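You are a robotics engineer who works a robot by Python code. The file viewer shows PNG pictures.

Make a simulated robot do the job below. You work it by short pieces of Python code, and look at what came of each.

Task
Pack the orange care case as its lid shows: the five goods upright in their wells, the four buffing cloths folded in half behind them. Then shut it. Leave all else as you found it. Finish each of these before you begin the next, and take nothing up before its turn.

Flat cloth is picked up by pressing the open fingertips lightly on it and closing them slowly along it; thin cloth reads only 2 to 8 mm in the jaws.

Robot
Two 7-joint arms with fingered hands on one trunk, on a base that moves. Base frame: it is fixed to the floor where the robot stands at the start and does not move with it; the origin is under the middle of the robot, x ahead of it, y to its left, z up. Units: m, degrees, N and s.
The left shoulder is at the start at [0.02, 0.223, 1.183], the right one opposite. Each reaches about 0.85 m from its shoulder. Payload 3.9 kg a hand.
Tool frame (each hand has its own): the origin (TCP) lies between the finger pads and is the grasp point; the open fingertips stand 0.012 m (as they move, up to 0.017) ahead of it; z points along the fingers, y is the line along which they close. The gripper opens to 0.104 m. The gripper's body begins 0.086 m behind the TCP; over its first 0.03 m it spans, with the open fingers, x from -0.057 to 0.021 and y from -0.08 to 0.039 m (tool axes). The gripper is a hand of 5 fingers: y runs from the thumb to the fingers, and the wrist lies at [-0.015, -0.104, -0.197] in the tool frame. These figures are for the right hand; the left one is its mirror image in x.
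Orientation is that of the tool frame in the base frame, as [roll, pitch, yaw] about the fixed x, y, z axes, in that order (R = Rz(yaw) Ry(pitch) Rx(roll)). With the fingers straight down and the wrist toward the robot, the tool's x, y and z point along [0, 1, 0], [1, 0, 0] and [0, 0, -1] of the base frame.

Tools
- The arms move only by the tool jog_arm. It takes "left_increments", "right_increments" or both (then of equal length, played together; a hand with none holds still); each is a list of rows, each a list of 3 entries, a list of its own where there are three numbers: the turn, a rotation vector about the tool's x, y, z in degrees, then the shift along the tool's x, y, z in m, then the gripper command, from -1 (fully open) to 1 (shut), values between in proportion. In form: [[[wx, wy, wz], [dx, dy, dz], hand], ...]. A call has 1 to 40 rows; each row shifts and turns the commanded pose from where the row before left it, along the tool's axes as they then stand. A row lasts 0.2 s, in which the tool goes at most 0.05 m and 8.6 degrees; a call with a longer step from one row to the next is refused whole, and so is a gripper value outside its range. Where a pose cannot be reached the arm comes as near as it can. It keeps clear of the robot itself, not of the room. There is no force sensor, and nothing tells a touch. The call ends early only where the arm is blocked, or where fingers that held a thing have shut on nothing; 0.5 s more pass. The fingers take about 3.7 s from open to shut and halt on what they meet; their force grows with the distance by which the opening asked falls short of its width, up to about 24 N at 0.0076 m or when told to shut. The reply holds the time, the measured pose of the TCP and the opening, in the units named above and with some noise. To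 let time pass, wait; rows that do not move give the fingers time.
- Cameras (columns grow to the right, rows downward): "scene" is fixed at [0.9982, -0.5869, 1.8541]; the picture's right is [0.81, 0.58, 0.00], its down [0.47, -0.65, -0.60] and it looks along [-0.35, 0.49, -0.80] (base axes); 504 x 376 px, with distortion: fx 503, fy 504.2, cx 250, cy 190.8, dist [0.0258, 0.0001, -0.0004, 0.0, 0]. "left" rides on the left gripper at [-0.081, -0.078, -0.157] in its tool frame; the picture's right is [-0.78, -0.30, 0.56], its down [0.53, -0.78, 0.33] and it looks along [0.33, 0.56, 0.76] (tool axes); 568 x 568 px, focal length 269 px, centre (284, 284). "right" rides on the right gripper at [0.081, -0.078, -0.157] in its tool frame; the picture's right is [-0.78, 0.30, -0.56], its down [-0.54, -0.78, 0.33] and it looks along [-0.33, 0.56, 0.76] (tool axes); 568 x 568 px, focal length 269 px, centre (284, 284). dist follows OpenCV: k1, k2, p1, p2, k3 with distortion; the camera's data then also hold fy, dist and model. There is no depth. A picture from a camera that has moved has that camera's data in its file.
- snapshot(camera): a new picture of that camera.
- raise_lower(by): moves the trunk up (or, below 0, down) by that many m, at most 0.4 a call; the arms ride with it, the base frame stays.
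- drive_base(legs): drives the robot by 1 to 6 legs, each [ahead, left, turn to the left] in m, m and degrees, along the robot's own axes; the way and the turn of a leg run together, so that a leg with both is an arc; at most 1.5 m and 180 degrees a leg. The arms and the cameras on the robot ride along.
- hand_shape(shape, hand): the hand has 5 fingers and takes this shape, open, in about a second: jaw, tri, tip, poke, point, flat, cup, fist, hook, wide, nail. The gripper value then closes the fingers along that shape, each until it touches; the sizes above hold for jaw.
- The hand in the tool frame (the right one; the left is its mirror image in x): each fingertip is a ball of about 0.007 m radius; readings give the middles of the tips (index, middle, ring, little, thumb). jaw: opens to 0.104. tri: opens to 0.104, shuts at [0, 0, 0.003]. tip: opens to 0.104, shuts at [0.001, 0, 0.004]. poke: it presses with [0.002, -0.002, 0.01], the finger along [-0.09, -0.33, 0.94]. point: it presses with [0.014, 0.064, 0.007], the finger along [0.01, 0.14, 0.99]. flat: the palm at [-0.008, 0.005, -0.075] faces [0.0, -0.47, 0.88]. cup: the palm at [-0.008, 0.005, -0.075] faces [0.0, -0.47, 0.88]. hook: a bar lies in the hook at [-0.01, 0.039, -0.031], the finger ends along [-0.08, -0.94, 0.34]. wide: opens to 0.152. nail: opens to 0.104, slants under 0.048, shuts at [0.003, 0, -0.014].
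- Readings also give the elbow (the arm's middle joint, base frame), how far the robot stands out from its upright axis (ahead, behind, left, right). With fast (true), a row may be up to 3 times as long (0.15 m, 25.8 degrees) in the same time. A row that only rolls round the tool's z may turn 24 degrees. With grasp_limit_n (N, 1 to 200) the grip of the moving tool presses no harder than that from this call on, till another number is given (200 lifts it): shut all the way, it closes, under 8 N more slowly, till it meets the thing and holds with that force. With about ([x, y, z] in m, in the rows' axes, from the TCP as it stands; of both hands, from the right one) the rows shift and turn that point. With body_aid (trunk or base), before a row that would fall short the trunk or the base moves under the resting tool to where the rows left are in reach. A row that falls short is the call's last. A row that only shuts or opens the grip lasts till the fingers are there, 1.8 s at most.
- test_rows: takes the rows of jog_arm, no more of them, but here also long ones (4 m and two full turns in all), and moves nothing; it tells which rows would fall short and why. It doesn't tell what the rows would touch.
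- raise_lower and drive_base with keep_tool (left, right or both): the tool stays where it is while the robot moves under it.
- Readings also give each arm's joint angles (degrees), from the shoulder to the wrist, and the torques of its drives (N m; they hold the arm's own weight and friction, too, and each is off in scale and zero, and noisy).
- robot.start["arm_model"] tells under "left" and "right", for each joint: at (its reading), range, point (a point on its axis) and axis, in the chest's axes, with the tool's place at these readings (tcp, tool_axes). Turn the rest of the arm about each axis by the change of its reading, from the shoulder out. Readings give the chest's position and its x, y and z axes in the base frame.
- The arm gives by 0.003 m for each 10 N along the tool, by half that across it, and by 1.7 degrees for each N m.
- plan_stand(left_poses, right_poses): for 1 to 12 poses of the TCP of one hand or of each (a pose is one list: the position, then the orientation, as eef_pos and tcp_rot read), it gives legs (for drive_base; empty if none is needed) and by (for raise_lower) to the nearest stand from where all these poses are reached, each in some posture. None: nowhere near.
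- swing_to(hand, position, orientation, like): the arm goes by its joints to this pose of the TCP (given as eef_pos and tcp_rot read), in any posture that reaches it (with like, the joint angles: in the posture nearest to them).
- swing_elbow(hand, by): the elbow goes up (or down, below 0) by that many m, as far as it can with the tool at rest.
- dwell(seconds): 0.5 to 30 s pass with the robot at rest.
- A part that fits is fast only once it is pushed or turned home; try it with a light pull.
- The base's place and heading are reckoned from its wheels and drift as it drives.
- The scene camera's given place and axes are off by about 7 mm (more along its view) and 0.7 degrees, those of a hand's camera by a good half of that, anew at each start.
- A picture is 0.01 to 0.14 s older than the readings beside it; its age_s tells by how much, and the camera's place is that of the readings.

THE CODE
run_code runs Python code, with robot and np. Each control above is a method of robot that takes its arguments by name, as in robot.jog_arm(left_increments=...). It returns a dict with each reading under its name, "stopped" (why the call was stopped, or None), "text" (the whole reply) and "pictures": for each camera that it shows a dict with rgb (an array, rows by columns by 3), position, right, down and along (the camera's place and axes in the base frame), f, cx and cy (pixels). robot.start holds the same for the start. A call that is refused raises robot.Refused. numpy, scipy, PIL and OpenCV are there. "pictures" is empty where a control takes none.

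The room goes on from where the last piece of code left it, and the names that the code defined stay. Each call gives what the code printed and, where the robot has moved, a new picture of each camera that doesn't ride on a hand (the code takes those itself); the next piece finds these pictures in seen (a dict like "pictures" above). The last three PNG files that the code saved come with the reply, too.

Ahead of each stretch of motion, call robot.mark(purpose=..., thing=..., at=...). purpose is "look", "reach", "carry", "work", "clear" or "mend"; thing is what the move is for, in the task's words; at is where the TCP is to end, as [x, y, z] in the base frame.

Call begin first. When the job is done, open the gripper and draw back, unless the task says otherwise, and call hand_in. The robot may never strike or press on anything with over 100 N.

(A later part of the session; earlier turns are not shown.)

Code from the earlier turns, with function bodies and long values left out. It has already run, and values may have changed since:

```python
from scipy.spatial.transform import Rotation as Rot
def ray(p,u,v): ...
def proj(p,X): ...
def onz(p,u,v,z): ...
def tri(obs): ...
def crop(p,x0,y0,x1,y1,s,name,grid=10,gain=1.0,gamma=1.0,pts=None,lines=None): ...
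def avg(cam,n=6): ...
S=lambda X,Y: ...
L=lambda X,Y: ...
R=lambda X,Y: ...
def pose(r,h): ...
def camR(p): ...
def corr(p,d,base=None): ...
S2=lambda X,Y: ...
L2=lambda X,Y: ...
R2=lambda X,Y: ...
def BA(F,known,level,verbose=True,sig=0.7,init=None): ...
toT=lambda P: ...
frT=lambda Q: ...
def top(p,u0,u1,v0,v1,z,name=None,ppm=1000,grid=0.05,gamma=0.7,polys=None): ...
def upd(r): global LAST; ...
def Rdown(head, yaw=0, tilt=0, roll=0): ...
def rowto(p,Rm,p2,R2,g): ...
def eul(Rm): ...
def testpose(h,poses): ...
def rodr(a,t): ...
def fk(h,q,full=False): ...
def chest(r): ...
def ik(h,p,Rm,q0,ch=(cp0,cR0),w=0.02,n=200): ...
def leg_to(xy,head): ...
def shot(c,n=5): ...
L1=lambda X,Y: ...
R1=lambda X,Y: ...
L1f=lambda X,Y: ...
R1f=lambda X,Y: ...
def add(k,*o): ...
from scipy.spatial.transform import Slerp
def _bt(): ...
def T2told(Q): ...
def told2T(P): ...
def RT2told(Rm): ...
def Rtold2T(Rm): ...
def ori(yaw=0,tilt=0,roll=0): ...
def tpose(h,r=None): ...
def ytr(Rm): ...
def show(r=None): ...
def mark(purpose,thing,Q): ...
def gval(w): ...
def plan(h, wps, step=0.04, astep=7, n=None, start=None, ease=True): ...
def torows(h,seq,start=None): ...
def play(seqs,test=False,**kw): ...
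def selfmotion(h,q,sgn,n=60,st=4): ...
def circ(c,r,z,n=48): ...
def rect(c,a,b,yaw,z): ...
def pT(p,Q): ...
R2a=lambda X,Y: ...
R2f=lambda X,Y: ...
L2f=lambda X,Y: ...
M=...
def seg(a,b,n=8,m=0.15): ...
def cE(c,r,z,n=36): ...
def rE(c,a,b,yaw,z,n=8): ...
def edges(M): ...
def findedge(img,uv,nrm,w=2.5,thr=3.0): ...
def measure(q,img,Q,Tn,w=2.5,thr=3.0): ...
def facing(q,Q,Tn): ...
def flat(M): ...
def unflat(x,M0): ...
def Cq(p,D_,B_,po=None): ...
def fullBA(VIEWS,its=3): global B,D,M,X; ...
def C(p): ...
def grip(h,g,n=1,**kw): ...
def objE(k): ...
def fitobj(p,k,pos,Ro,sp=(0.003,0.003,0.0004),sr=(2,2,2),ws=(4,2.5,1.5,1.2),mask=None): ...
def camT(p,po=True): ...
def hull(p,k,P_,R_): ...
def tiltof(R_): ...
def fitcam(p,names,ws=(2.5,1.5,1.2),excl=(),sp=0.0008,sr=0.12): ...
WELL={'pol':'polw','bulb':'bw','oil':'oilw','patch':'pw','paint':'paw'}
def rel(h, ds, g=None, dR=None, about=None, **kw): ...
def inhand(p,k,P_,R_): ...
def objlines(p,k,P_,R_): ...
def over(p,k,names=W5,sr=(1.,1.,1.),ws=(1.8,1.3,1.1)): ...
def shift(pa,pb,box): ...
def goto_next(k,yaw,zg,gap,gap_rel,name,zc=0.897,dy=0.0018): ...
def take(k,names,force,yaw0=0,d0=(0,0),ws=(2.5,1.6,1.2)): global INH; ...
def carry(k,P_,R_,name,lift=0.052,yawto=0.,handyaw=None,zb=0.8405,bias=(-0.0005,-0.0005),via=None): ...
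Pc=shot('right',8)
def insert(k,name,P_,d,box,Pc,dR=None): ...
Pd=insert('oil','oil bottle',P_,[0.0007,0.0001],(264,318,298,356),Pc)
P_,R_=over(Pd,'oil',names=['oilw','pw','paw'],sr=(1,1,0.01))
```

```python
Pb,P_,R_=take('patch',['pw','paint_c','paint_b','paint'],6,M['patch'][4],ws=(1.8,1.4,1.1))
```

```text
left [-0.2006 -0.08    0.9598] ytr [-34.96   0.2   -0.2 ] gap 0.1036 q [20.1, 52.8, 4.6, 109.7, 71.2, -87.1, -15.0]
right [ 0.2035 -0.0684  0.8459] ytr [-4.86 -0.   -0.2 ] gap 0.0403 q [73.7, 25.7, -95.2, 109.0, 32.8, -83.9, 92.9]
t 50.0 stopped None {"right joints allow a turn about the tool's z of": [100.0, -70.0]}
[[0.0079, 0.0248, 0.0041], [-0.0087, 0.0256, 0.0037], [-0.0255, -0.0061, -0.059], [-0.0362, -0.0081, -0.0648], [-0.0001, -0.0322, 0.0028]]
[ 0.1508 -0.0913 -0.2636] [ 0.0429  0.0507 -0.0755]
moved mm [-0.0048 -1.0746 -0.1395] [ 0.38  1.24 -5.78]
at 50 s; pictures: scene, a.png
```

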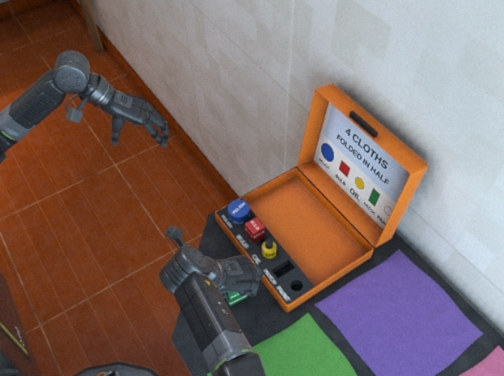

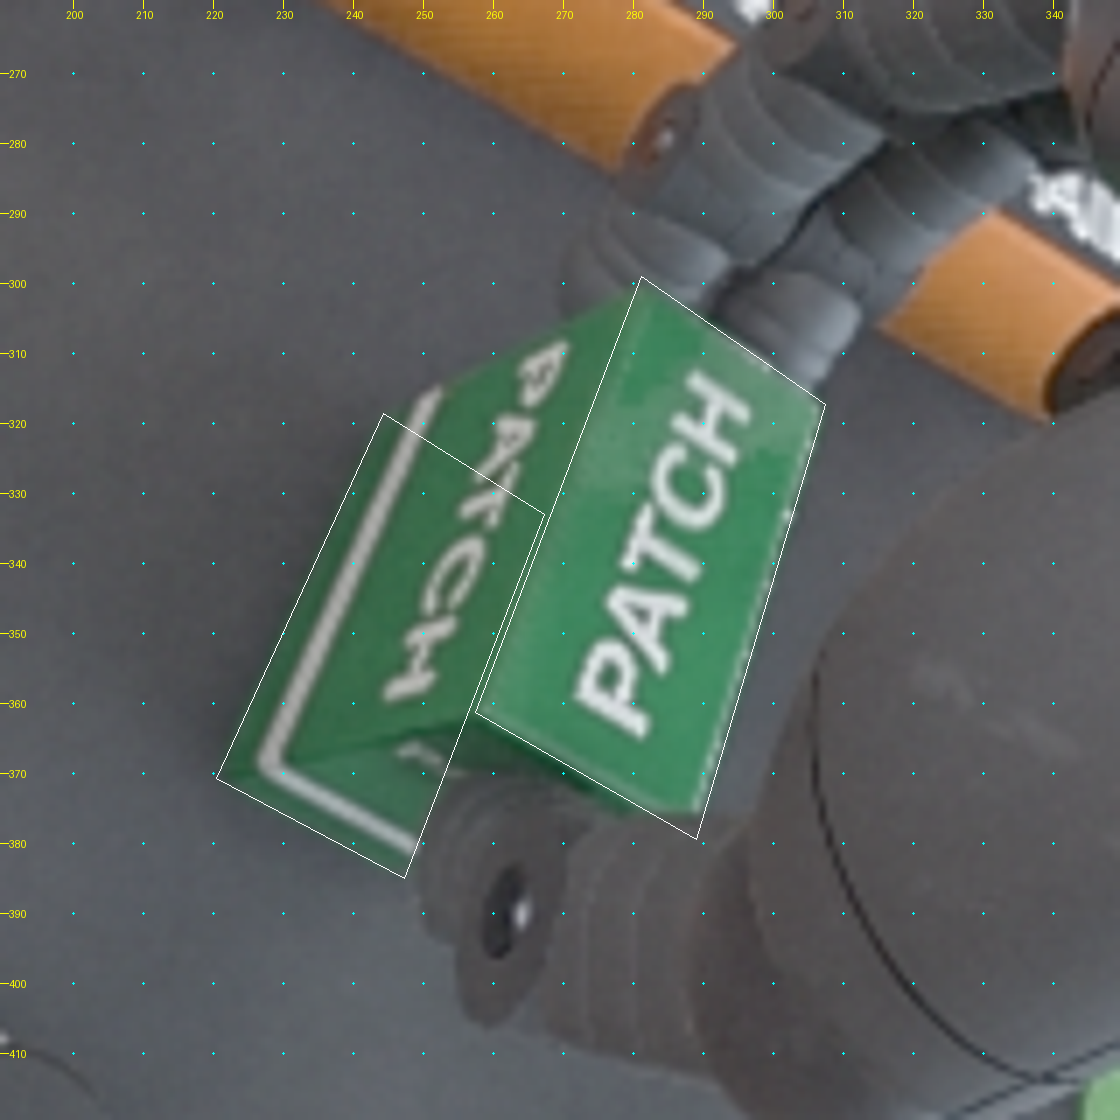

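```python
carry('patch',P_,R_,'patch box',bias=(-0.0002,-0.0004))
Pc=shot('right',8); P_,R_=over(Pc,'patch',names=['pw','paw'])
```

```text
in tool [ 0.0005 -0.0038  0.0445]
left [-0.2005 -0.08    0.9599] ytr [-34.96   0.2   -0.2 ] gap 0.1036 q [20.1, 52.8, 4.7, 109.8, 71.2, -87.2, -14.9]
right [0.2185 0.0479 0.8853] ytr [ 0.94  0.   -0.2 ] gap 0.0399 q [79.3, 23.5, -89.7, 87.3, 43.9, -69.2, 69.9]
t 52.2 stopped None {"right joints allow a turn about the tool's z of": [100.0, -110.0]}
cam [ 0.1633 -0.491   0.2014] [0.0455 0.0165 0.0026] 16
rigid: bottom [0.2179 0.0446 0.8403] off mm [-0.2675 -0.0618] tilt [0.33 1.23 0.02]
fitted: bottom [0.2175 0.0443 0.8402] off mm [-0.6481 -0.4429] tilt [0.96 1.07 0.47]
at 52 s; pictures: scene, a.png, b.png
```

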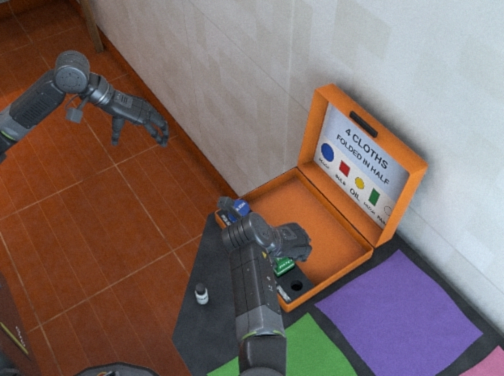

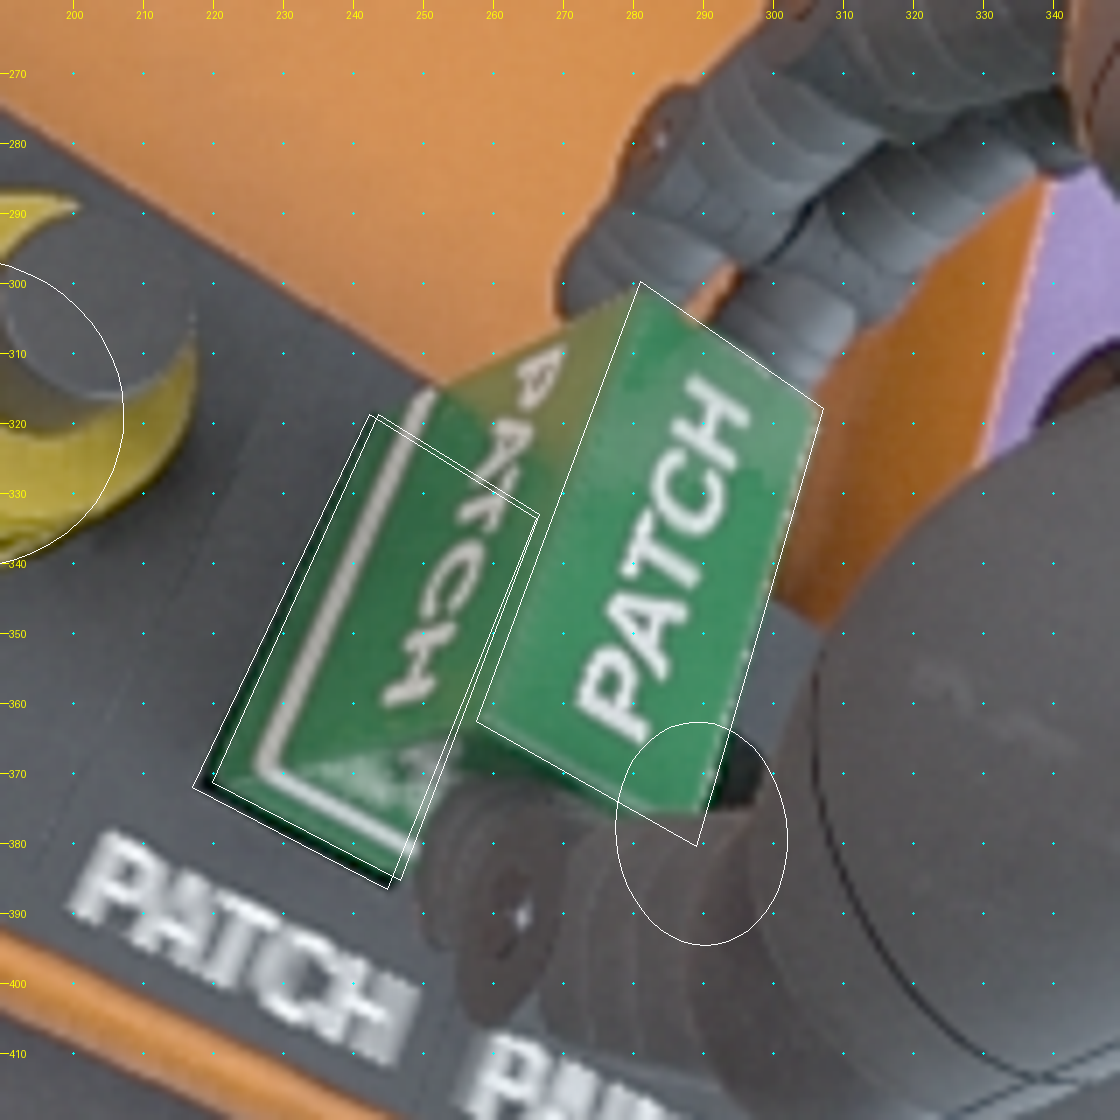

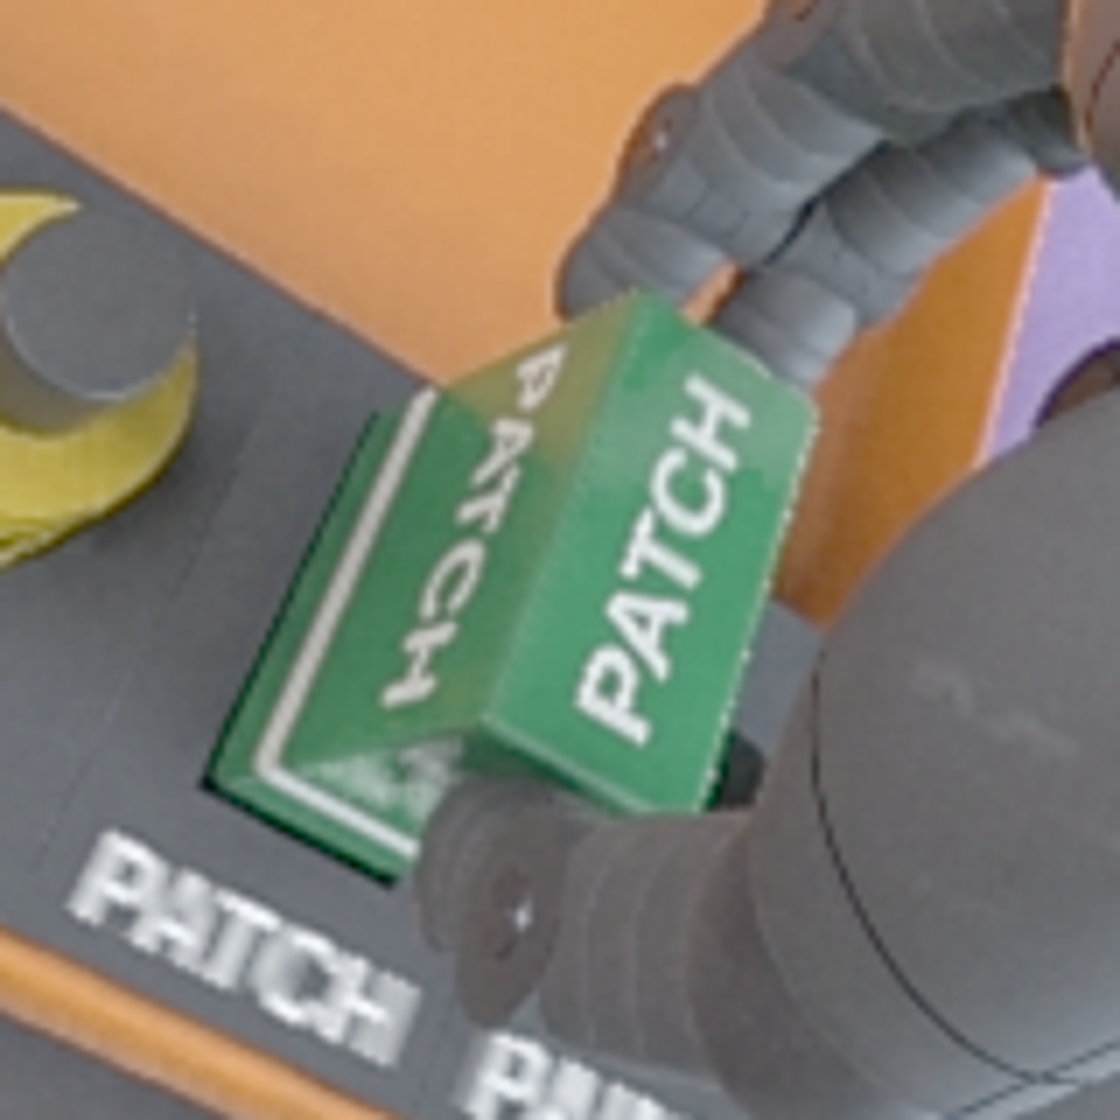

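```python
Pd=insert('patch','patch box',P_,[0.0006,0.0004],(268,312,298,366),Pc)
P_,R_=over(Pd,'patch',names=['pw','paw'])
```

```text
went -0.010399999999999965 shift (array([0., 0.]), 1.0) [17.67, 1.15, 7.35, 0.54, -0.7, 0.18, 0.02]
went -0.02389999999999992 of 0.023684609290826608 shift (array([-0.375,  0.25 ]), 0.96) [16.73, 0.71, 6.97, 0.36, -0.76, 0.19, 0.05]
left [-0.2007 -0.0799  0.9598] ytr [-34.96   0.2   -0.2 ] gap 0.1036 q [20.1, 52.8, 4.6, 109.8, 71.2, -87.2, -14.9]
right [0.2193 0.0483 0.8614] ytr [ 0.94  0.1  -0.2 ] gap 0.0403 q [76.8, 23.0, -90.3, 85.7, 41.5, -67.2, 70.4]
t 54.3 stopped None {"right joints allow a turn about the tool's z of": [100.0, -110.0]}
cam [0. 0. 0.] [0. 0. 0.] 0
rigid: bottom [0.2188 0.0445 0.8164] off mm [ 0.633  -0.2337] tilt [ 0.31  1.23 -0.03]
fitted: bottom [0.219  0.0439 0.8163] off mm [ 0.8353 -0.836 ] tilt [0.41 1.04 0.08]
at 54 s; pictures: scene, a.png, b.png
```

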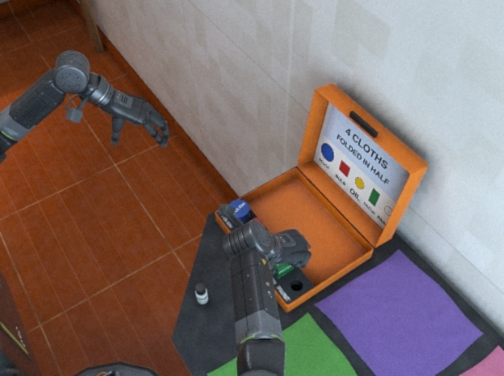

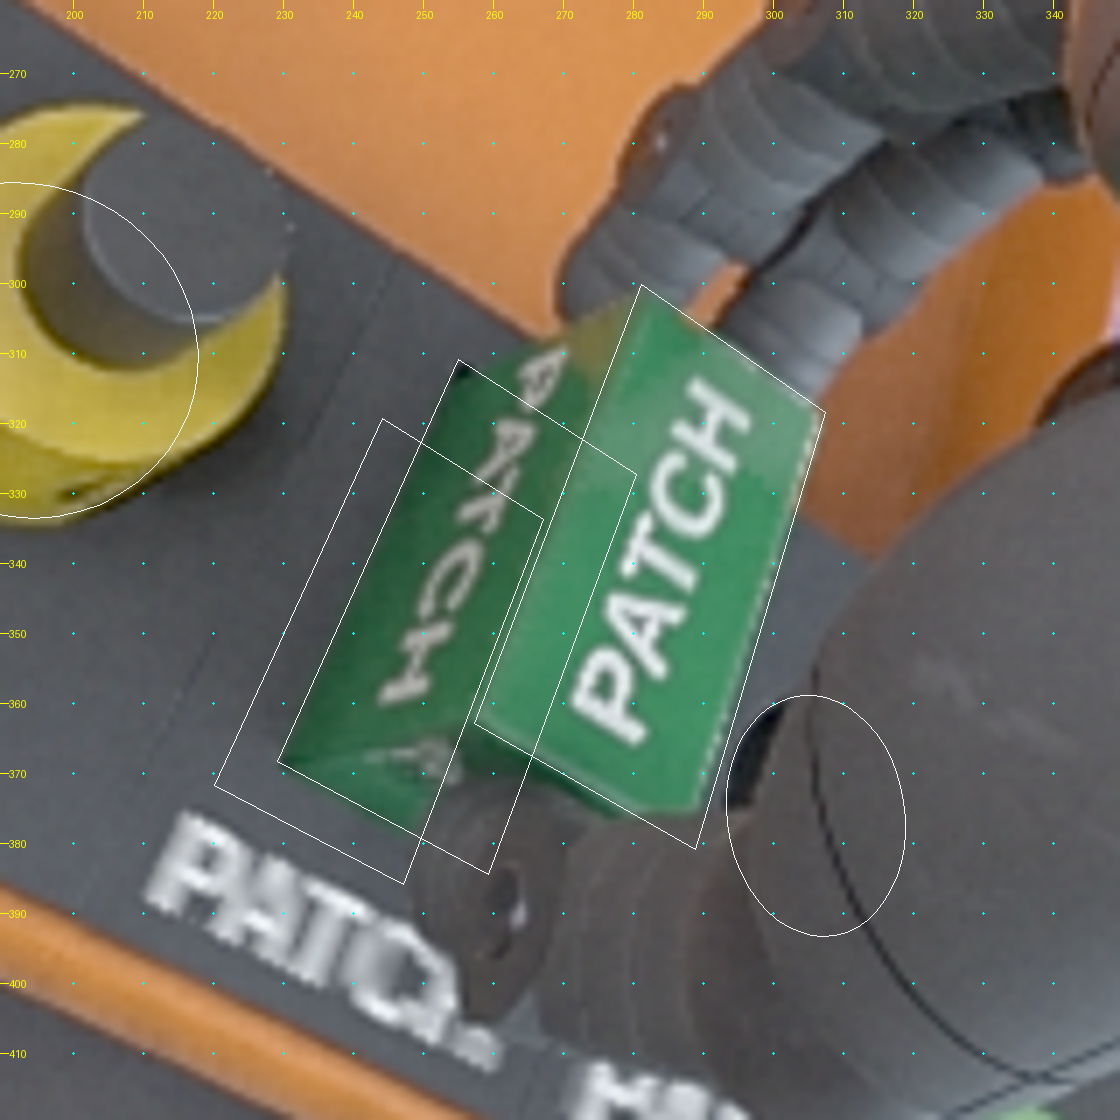

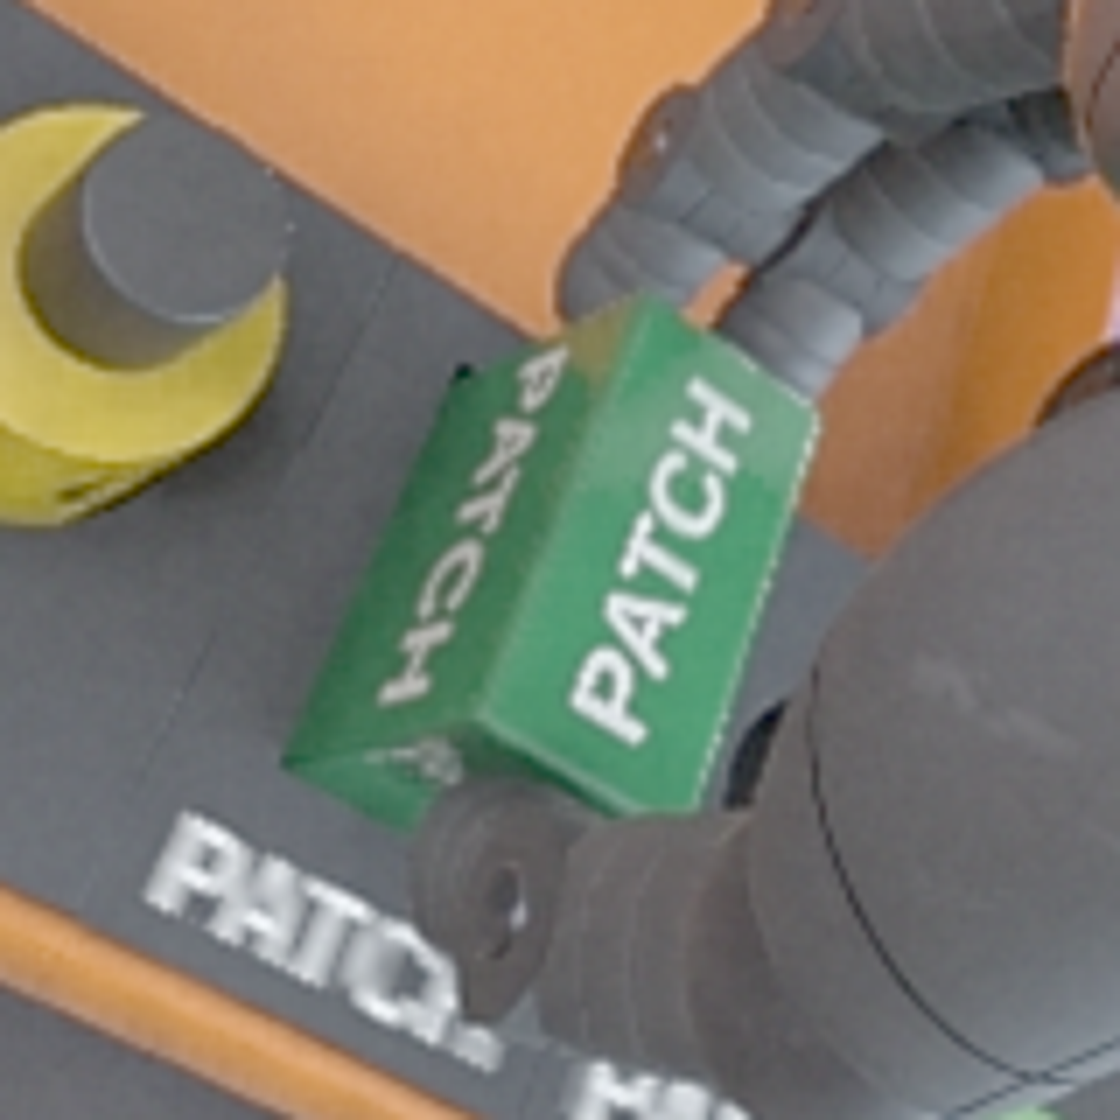

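```python
Pa=goto_next('paint',3,0.8395,0.042,0.062,'paint bottle',zc=0.900,dy=0.0008)
```

```text
left [-0.2007 -0.0801  0.96  ] ytr [-34.96   0.2   -0.2 ] gap 0.1036 q [20.1, 52.8, 4.5, 109.8, 71.2, -87.2, -15.0]
right [ 0.1611 -0.1357  0.84  ] ytr [ 3.04 -0.    0.  ] gap 0.0423 q [72.1, 21.4, -98.9, 117.5, 29.1, -88.2, 96.4]
t 58.8 stopped None {"right joints allow a turn about the tool's z of": [80.0, -70.0]}
[[0.0086, 0.0282, 0.0039], [-0.0093, 0.0274, 0.0044], [-0.0252, -0.0071, -0.0548], [-0.0373, -0.0074, -0.0619], [0.0002, -0.0296, 0.0032]]
at 59 s; pictures: scene, a.png
```

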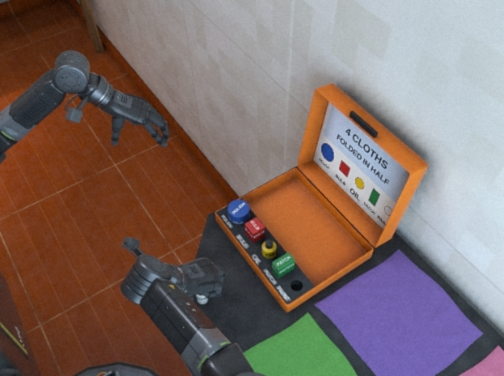

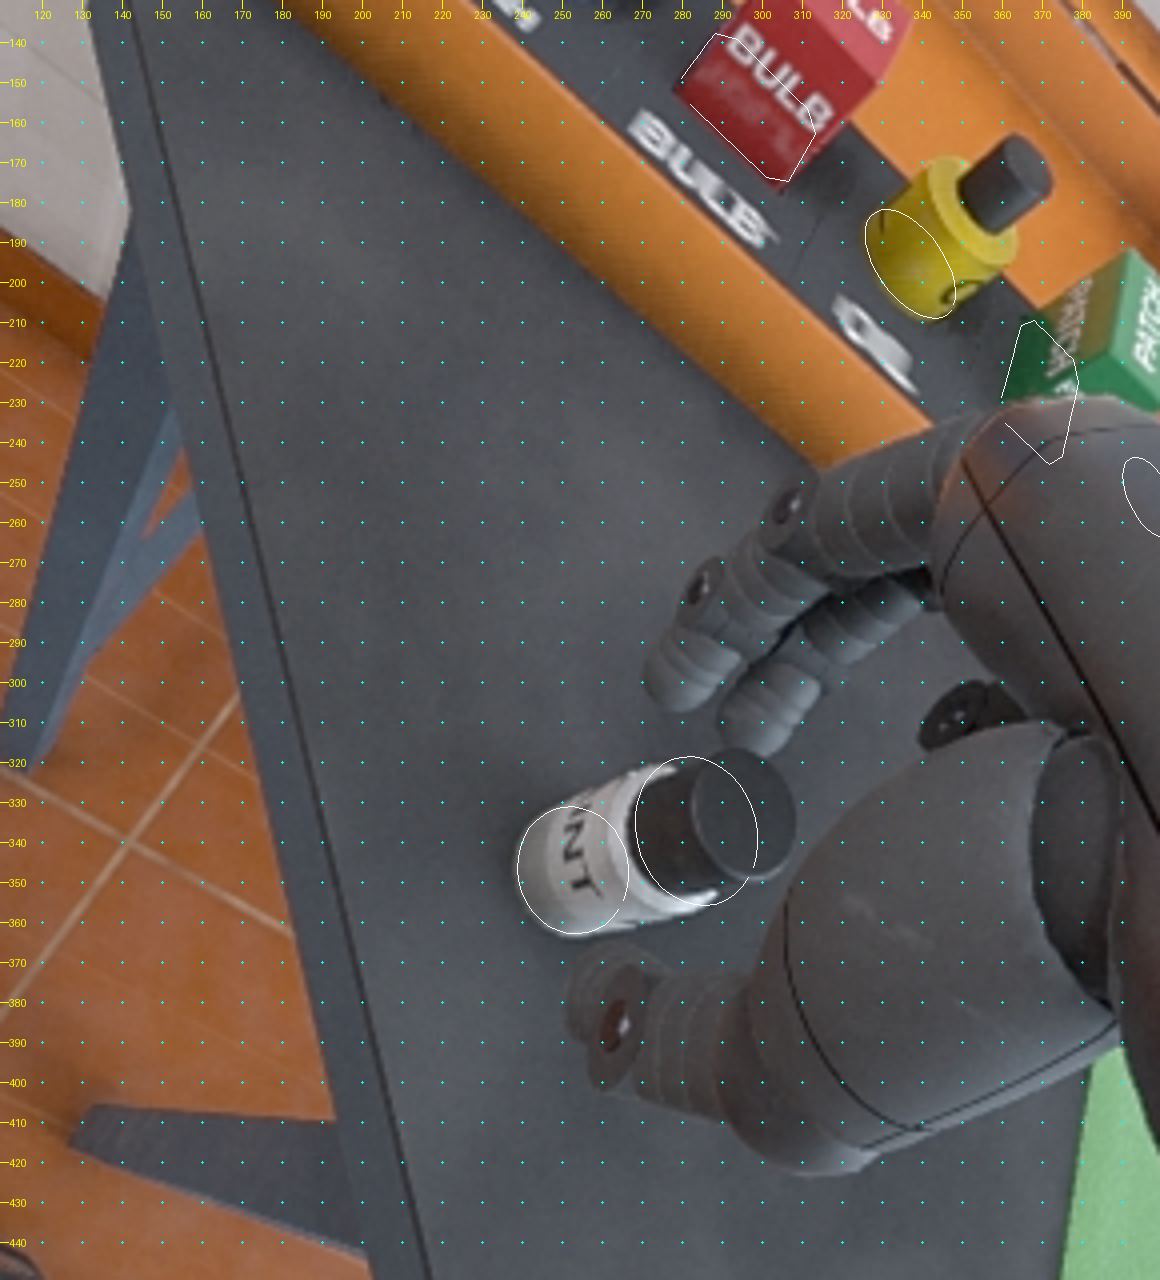

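```python
M['paint']=np.array(M['paint']); M['paint'][3]=0.8378
mark('reach','paint bottle',tpose('right')[0]+[0.0008,0,-0.0045])
r=rel('right',[[0.0008,0,-0.0045]],g=gval(0.038))
Pb,P_,R_=take('paint',['oilw','bw'],7)
```

```text
left [-0.2007 -0.0801  0.9599] ytr [-34.96   0.2   -0.2 ] gap 0.1036 q [20.1, 52.8, 4.5, 109.8, 71.2, -87.2, -15.0]
right [ 0.1623 -0.136   0.8357] ytr [ 3.04 -0.1   0.  ] gap 0.0199 q [71.6, 21.6, -99.2, 117.3, 28.5, -87.8, 96.5]
t 61.3 stopped None {"right joints allow a turn about the tool's z of": [80.0, -70.0]}
[[0.0095, 0.0146, 0.0042], [-0.0104, 0.0146, 0.0033], [-0.0248, -0.0062, -0.0599], [-0.0357, -0.008, -0.0644], [-0.0003, -0.0191, 0.0027]]
[ 0.2413 -0.4598 -0.4414] [ 0.0767  0.0433 -0.003 ]
moved mm [-0.6135  0.3509 -0.0034] [ 0.19  0.21 -0.  ]
at 61 s; pictures: scene, a.png
```

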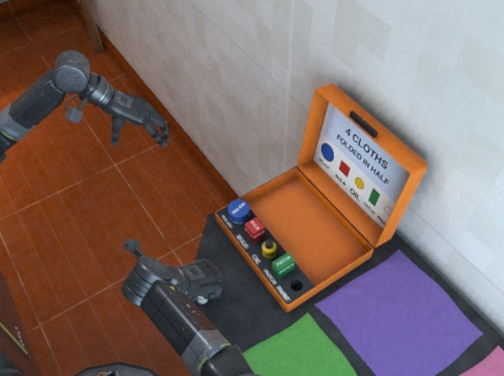

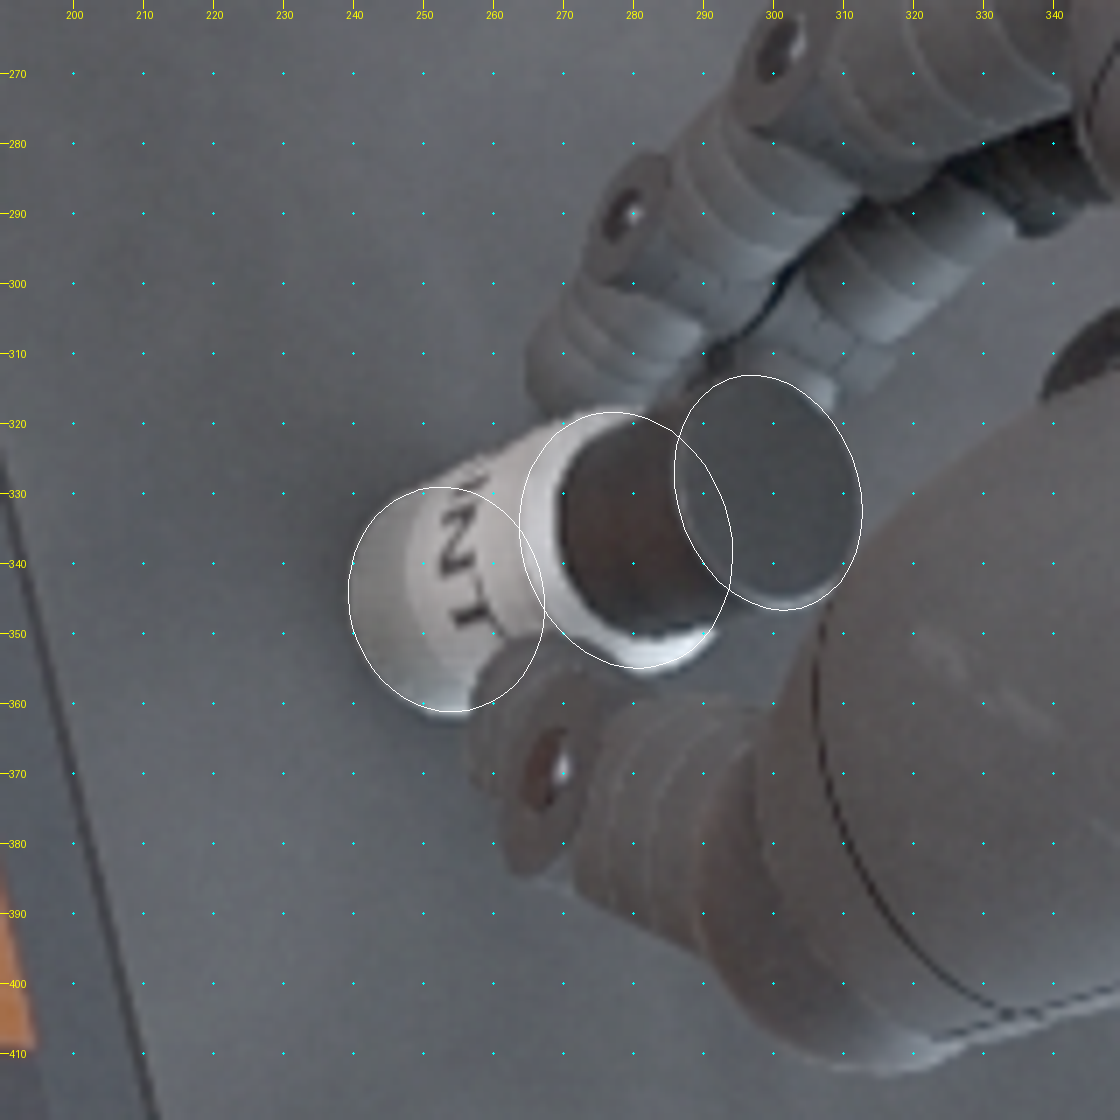

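```python
carry('paint',P_,R_,'paint bottle',handyaw=0,bias=(0,-0.0002),via=(0.245,-0.035))
Pc=shot('right',8); P_,R_=over(Pc,'paint',names=['paw'],sr=(1,1,0.01))
```

```text
in tool [ 0.0005 -0.0001  0.0342]
left [-0.2006 -0.0799  0.9598] ytr [-34.96   0.2   -0.2 ] gap 0.1036 q [20.1, 52.9, 4.7, 109.8, 71.3, -87.2, -15.0]
right [0.269  0.0449 0.874 ] ytr [-0.16 -0.2   0.2 ] gap 0.0182 q [78.9, 30.8, -91.1, 90.6, 44.3, -65.7, 69.2]
t 64.5 stopped None {"right joints allow a turn about the tool's z of": [110.0, -120.0]}
cam [ 0.4285 -0.4091  0.1894] [ 0.0367  0.0367 -0.0042] 13
rigid: bottom [0.2689 0.045  0.8393] off mm [0.8951 0.521 ] tilt [ 0.41  0.33 -3.16]
fitted: bottom [0.2686 0.0457 0.8393] off mm [0.6055 1.2206] tilt [-0.23 -0.74 -3.16]
at 65 s; pictures: scene, a.png, b.png
```

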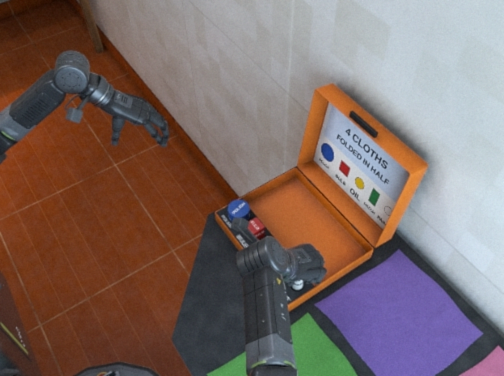

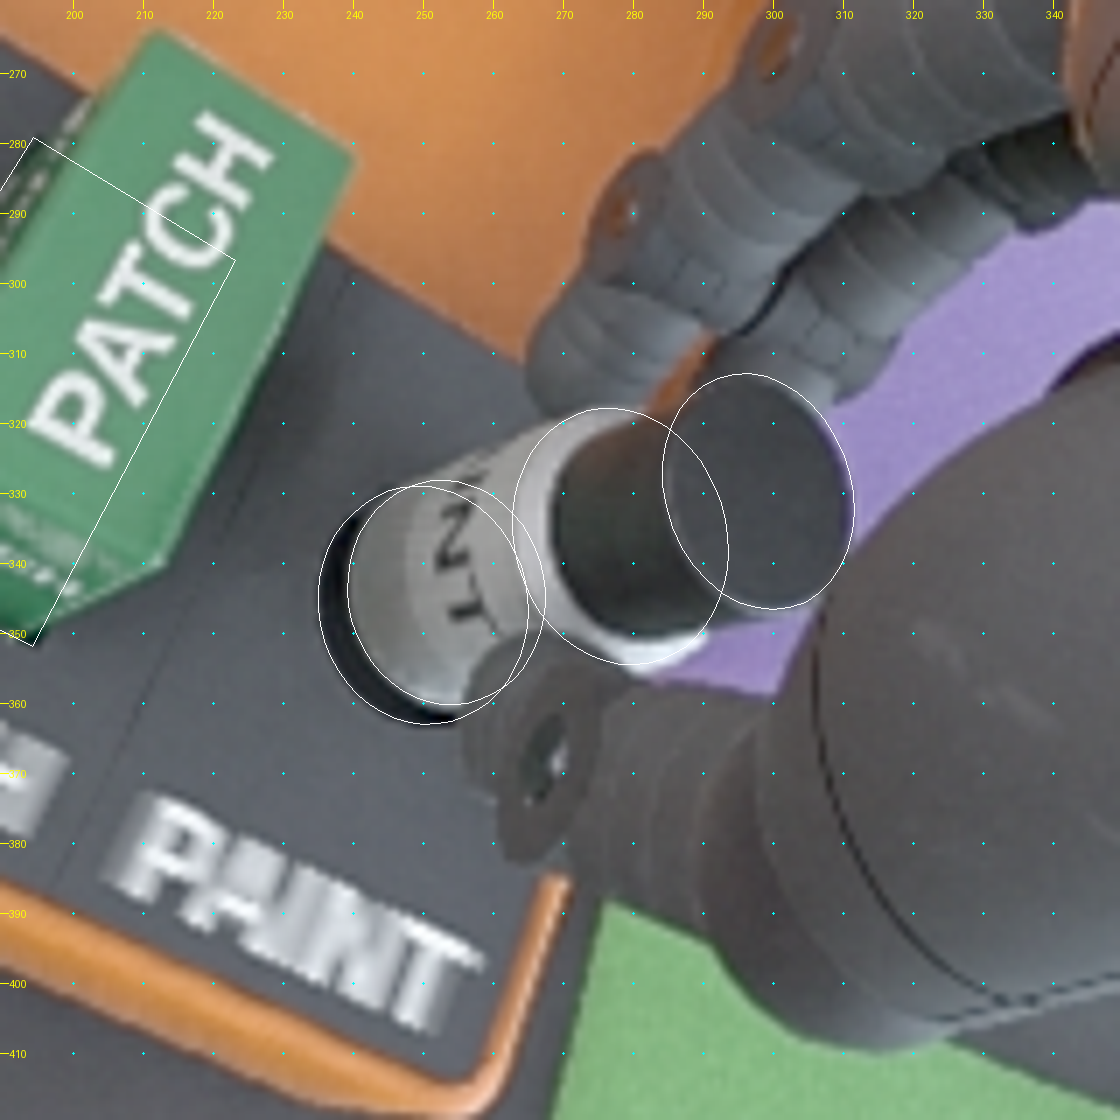

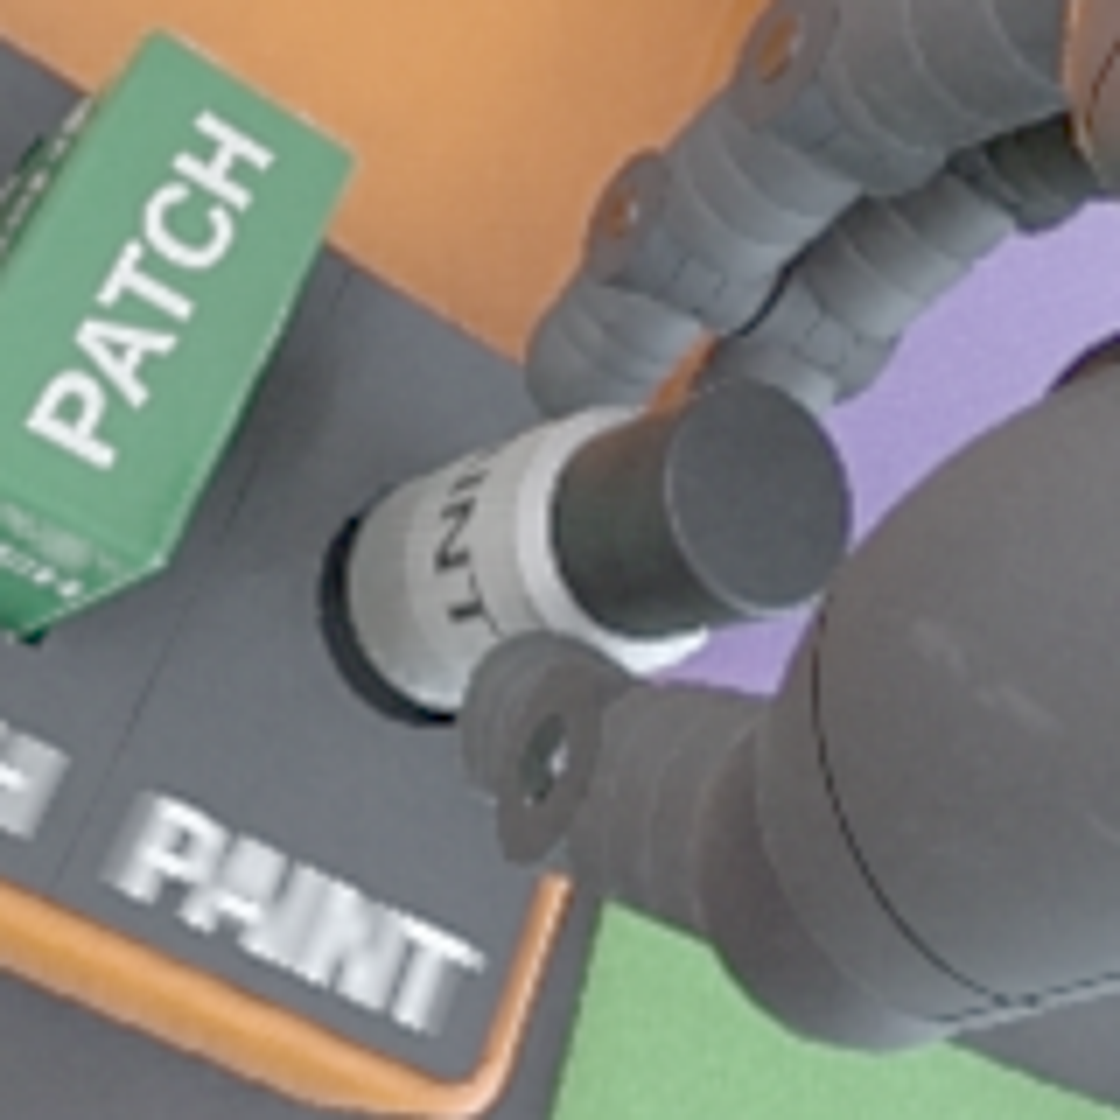

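```python
Pd=insert('paint','paint bottle',P_,[-0.0006,-0.0010],(250,324,280,348),Pc)
P_,R_=over(Pd,'paint',names=['paw'],sr=(1,1,0.01))
```

```text
went -0.009399999999999964 shift (array([0.875, 0.   ]), 0.98) [17.07, 0.57, 7.83, 0.33, -0.6, 0.32, -0.01]
left [-0.2006 -0.0798  0.9598] ytr [-34.96   0.2   -0.2 ] gap 0.1036 q [20.1, 52.8, 4.7, 109.8, 71.3, -87.2, -15.0]
right [0.2685 0.0441 0.8646] ytr [-0.16 -0.1   0.1 ] gap 0.0189 q [77.9, 30.6, -91.3, 90.2, 43.1, -65.1, 69.7]
t 65.6 stopped None {"right joints allow a turn about the tool's z of": [110.0, -120.0]}
cam [ 0.0511  0.2086 -0.0265] [-0.0174  0.0039 -0.0026] 3
rigid: bottom [0.2685 0.0433 0.8297] off mm [ 0.4842 -1.2104] tilt [ 0.36  0.32 -3.22]
fitted: bottom [0.2682 0.0438 0.8296] off mm [ 0.156  -0.6402] tilt [ 0.78 -0.07 -3.22]
at 66 s; pictures: scene, a.png, b.png
```

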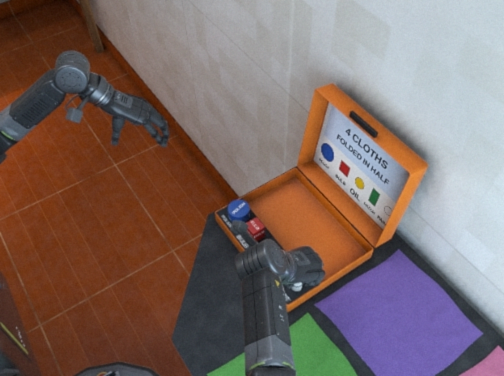

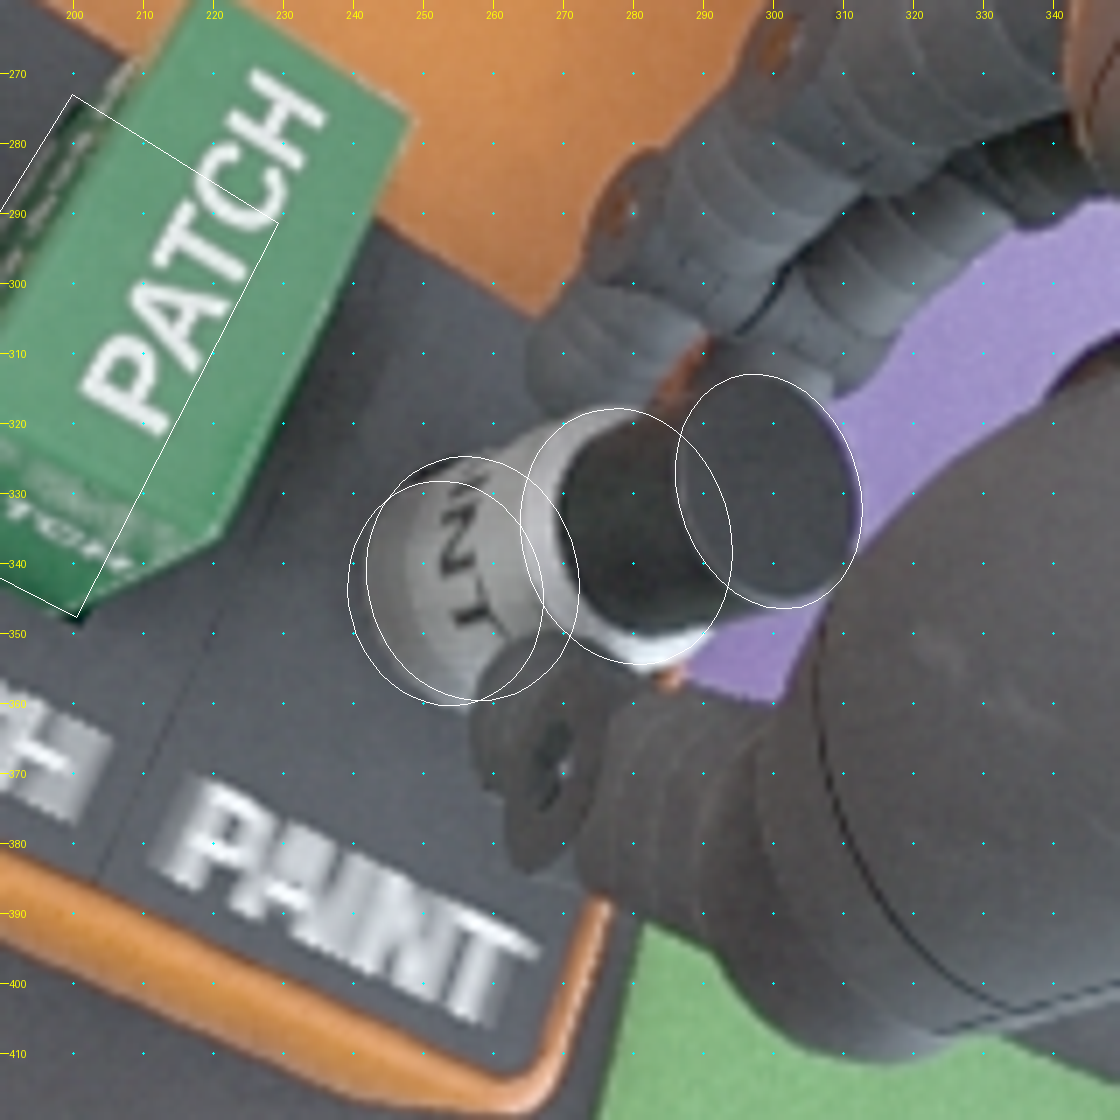

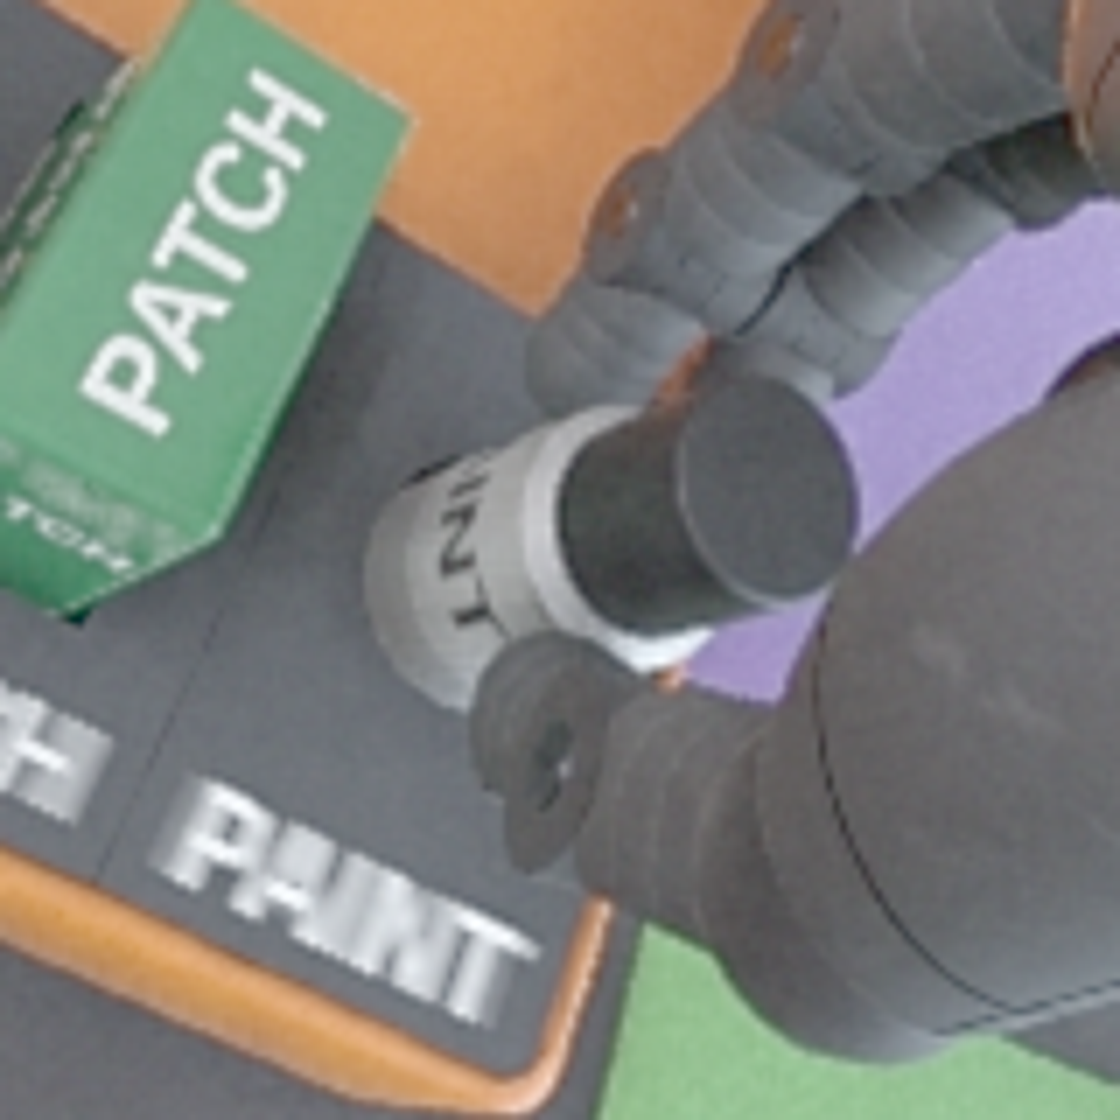

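```python
z0=tpose('right')[0][2]
r=rel('right',[[0,0.0004,-0.005],[0,0.0004,-0.010],[0,0.0004,-0.013]]); show(); print(r['right_joint torques'],'went',tpose('right')[0][2]-z0)
Pe=shot('right',6); print(shift(Pd,Pe,(262,318,310,352))); P_,R_=over(Pe,'paint',names=['paw'],sr=(1,1,0.01))
```

```text
left [-0.2008 -0.0796  0.9597] ytr [-34.96   0.2   -0.2 ] gap 0.1036 q [20.1, 52.8, 4.6, 109.7, 71.3, -87.2, -15.0]
right [0.2681 0.0444 0.8518] ytr [-0.06 -0.1   0.2 ] gap 0.0185 q [76.6, 30.1, -91.6, 89.2, 41.9, -63.9, 70.0]
t 66.5 stopped None {"right joints allow a turn about the tool's z of": [110.0, -110.0]}
[16.89, 0.79, 7.47, 0.02, -0.76, 0.26, 0.09] went -0.012800000000000034
(array([-0.125,  0.   ]), 0.98)
cam [ 0.0454  0.0634 -0.0052] [-0.0049  0.0034 -0.001 ] 1
rigid: bottom [0.2681 0.0438 0.8168] off mm [ 0.0523 -0.6864] tilt [ 0.41  0.34 -3.15]
fitted: bottom [0.268  0.0438 0.8168] off mm [-0.0103 -0.7099] tilt [ 0.65  0.35 -3.15]
at 67 s; pictures: scene, a.png, b.png
```

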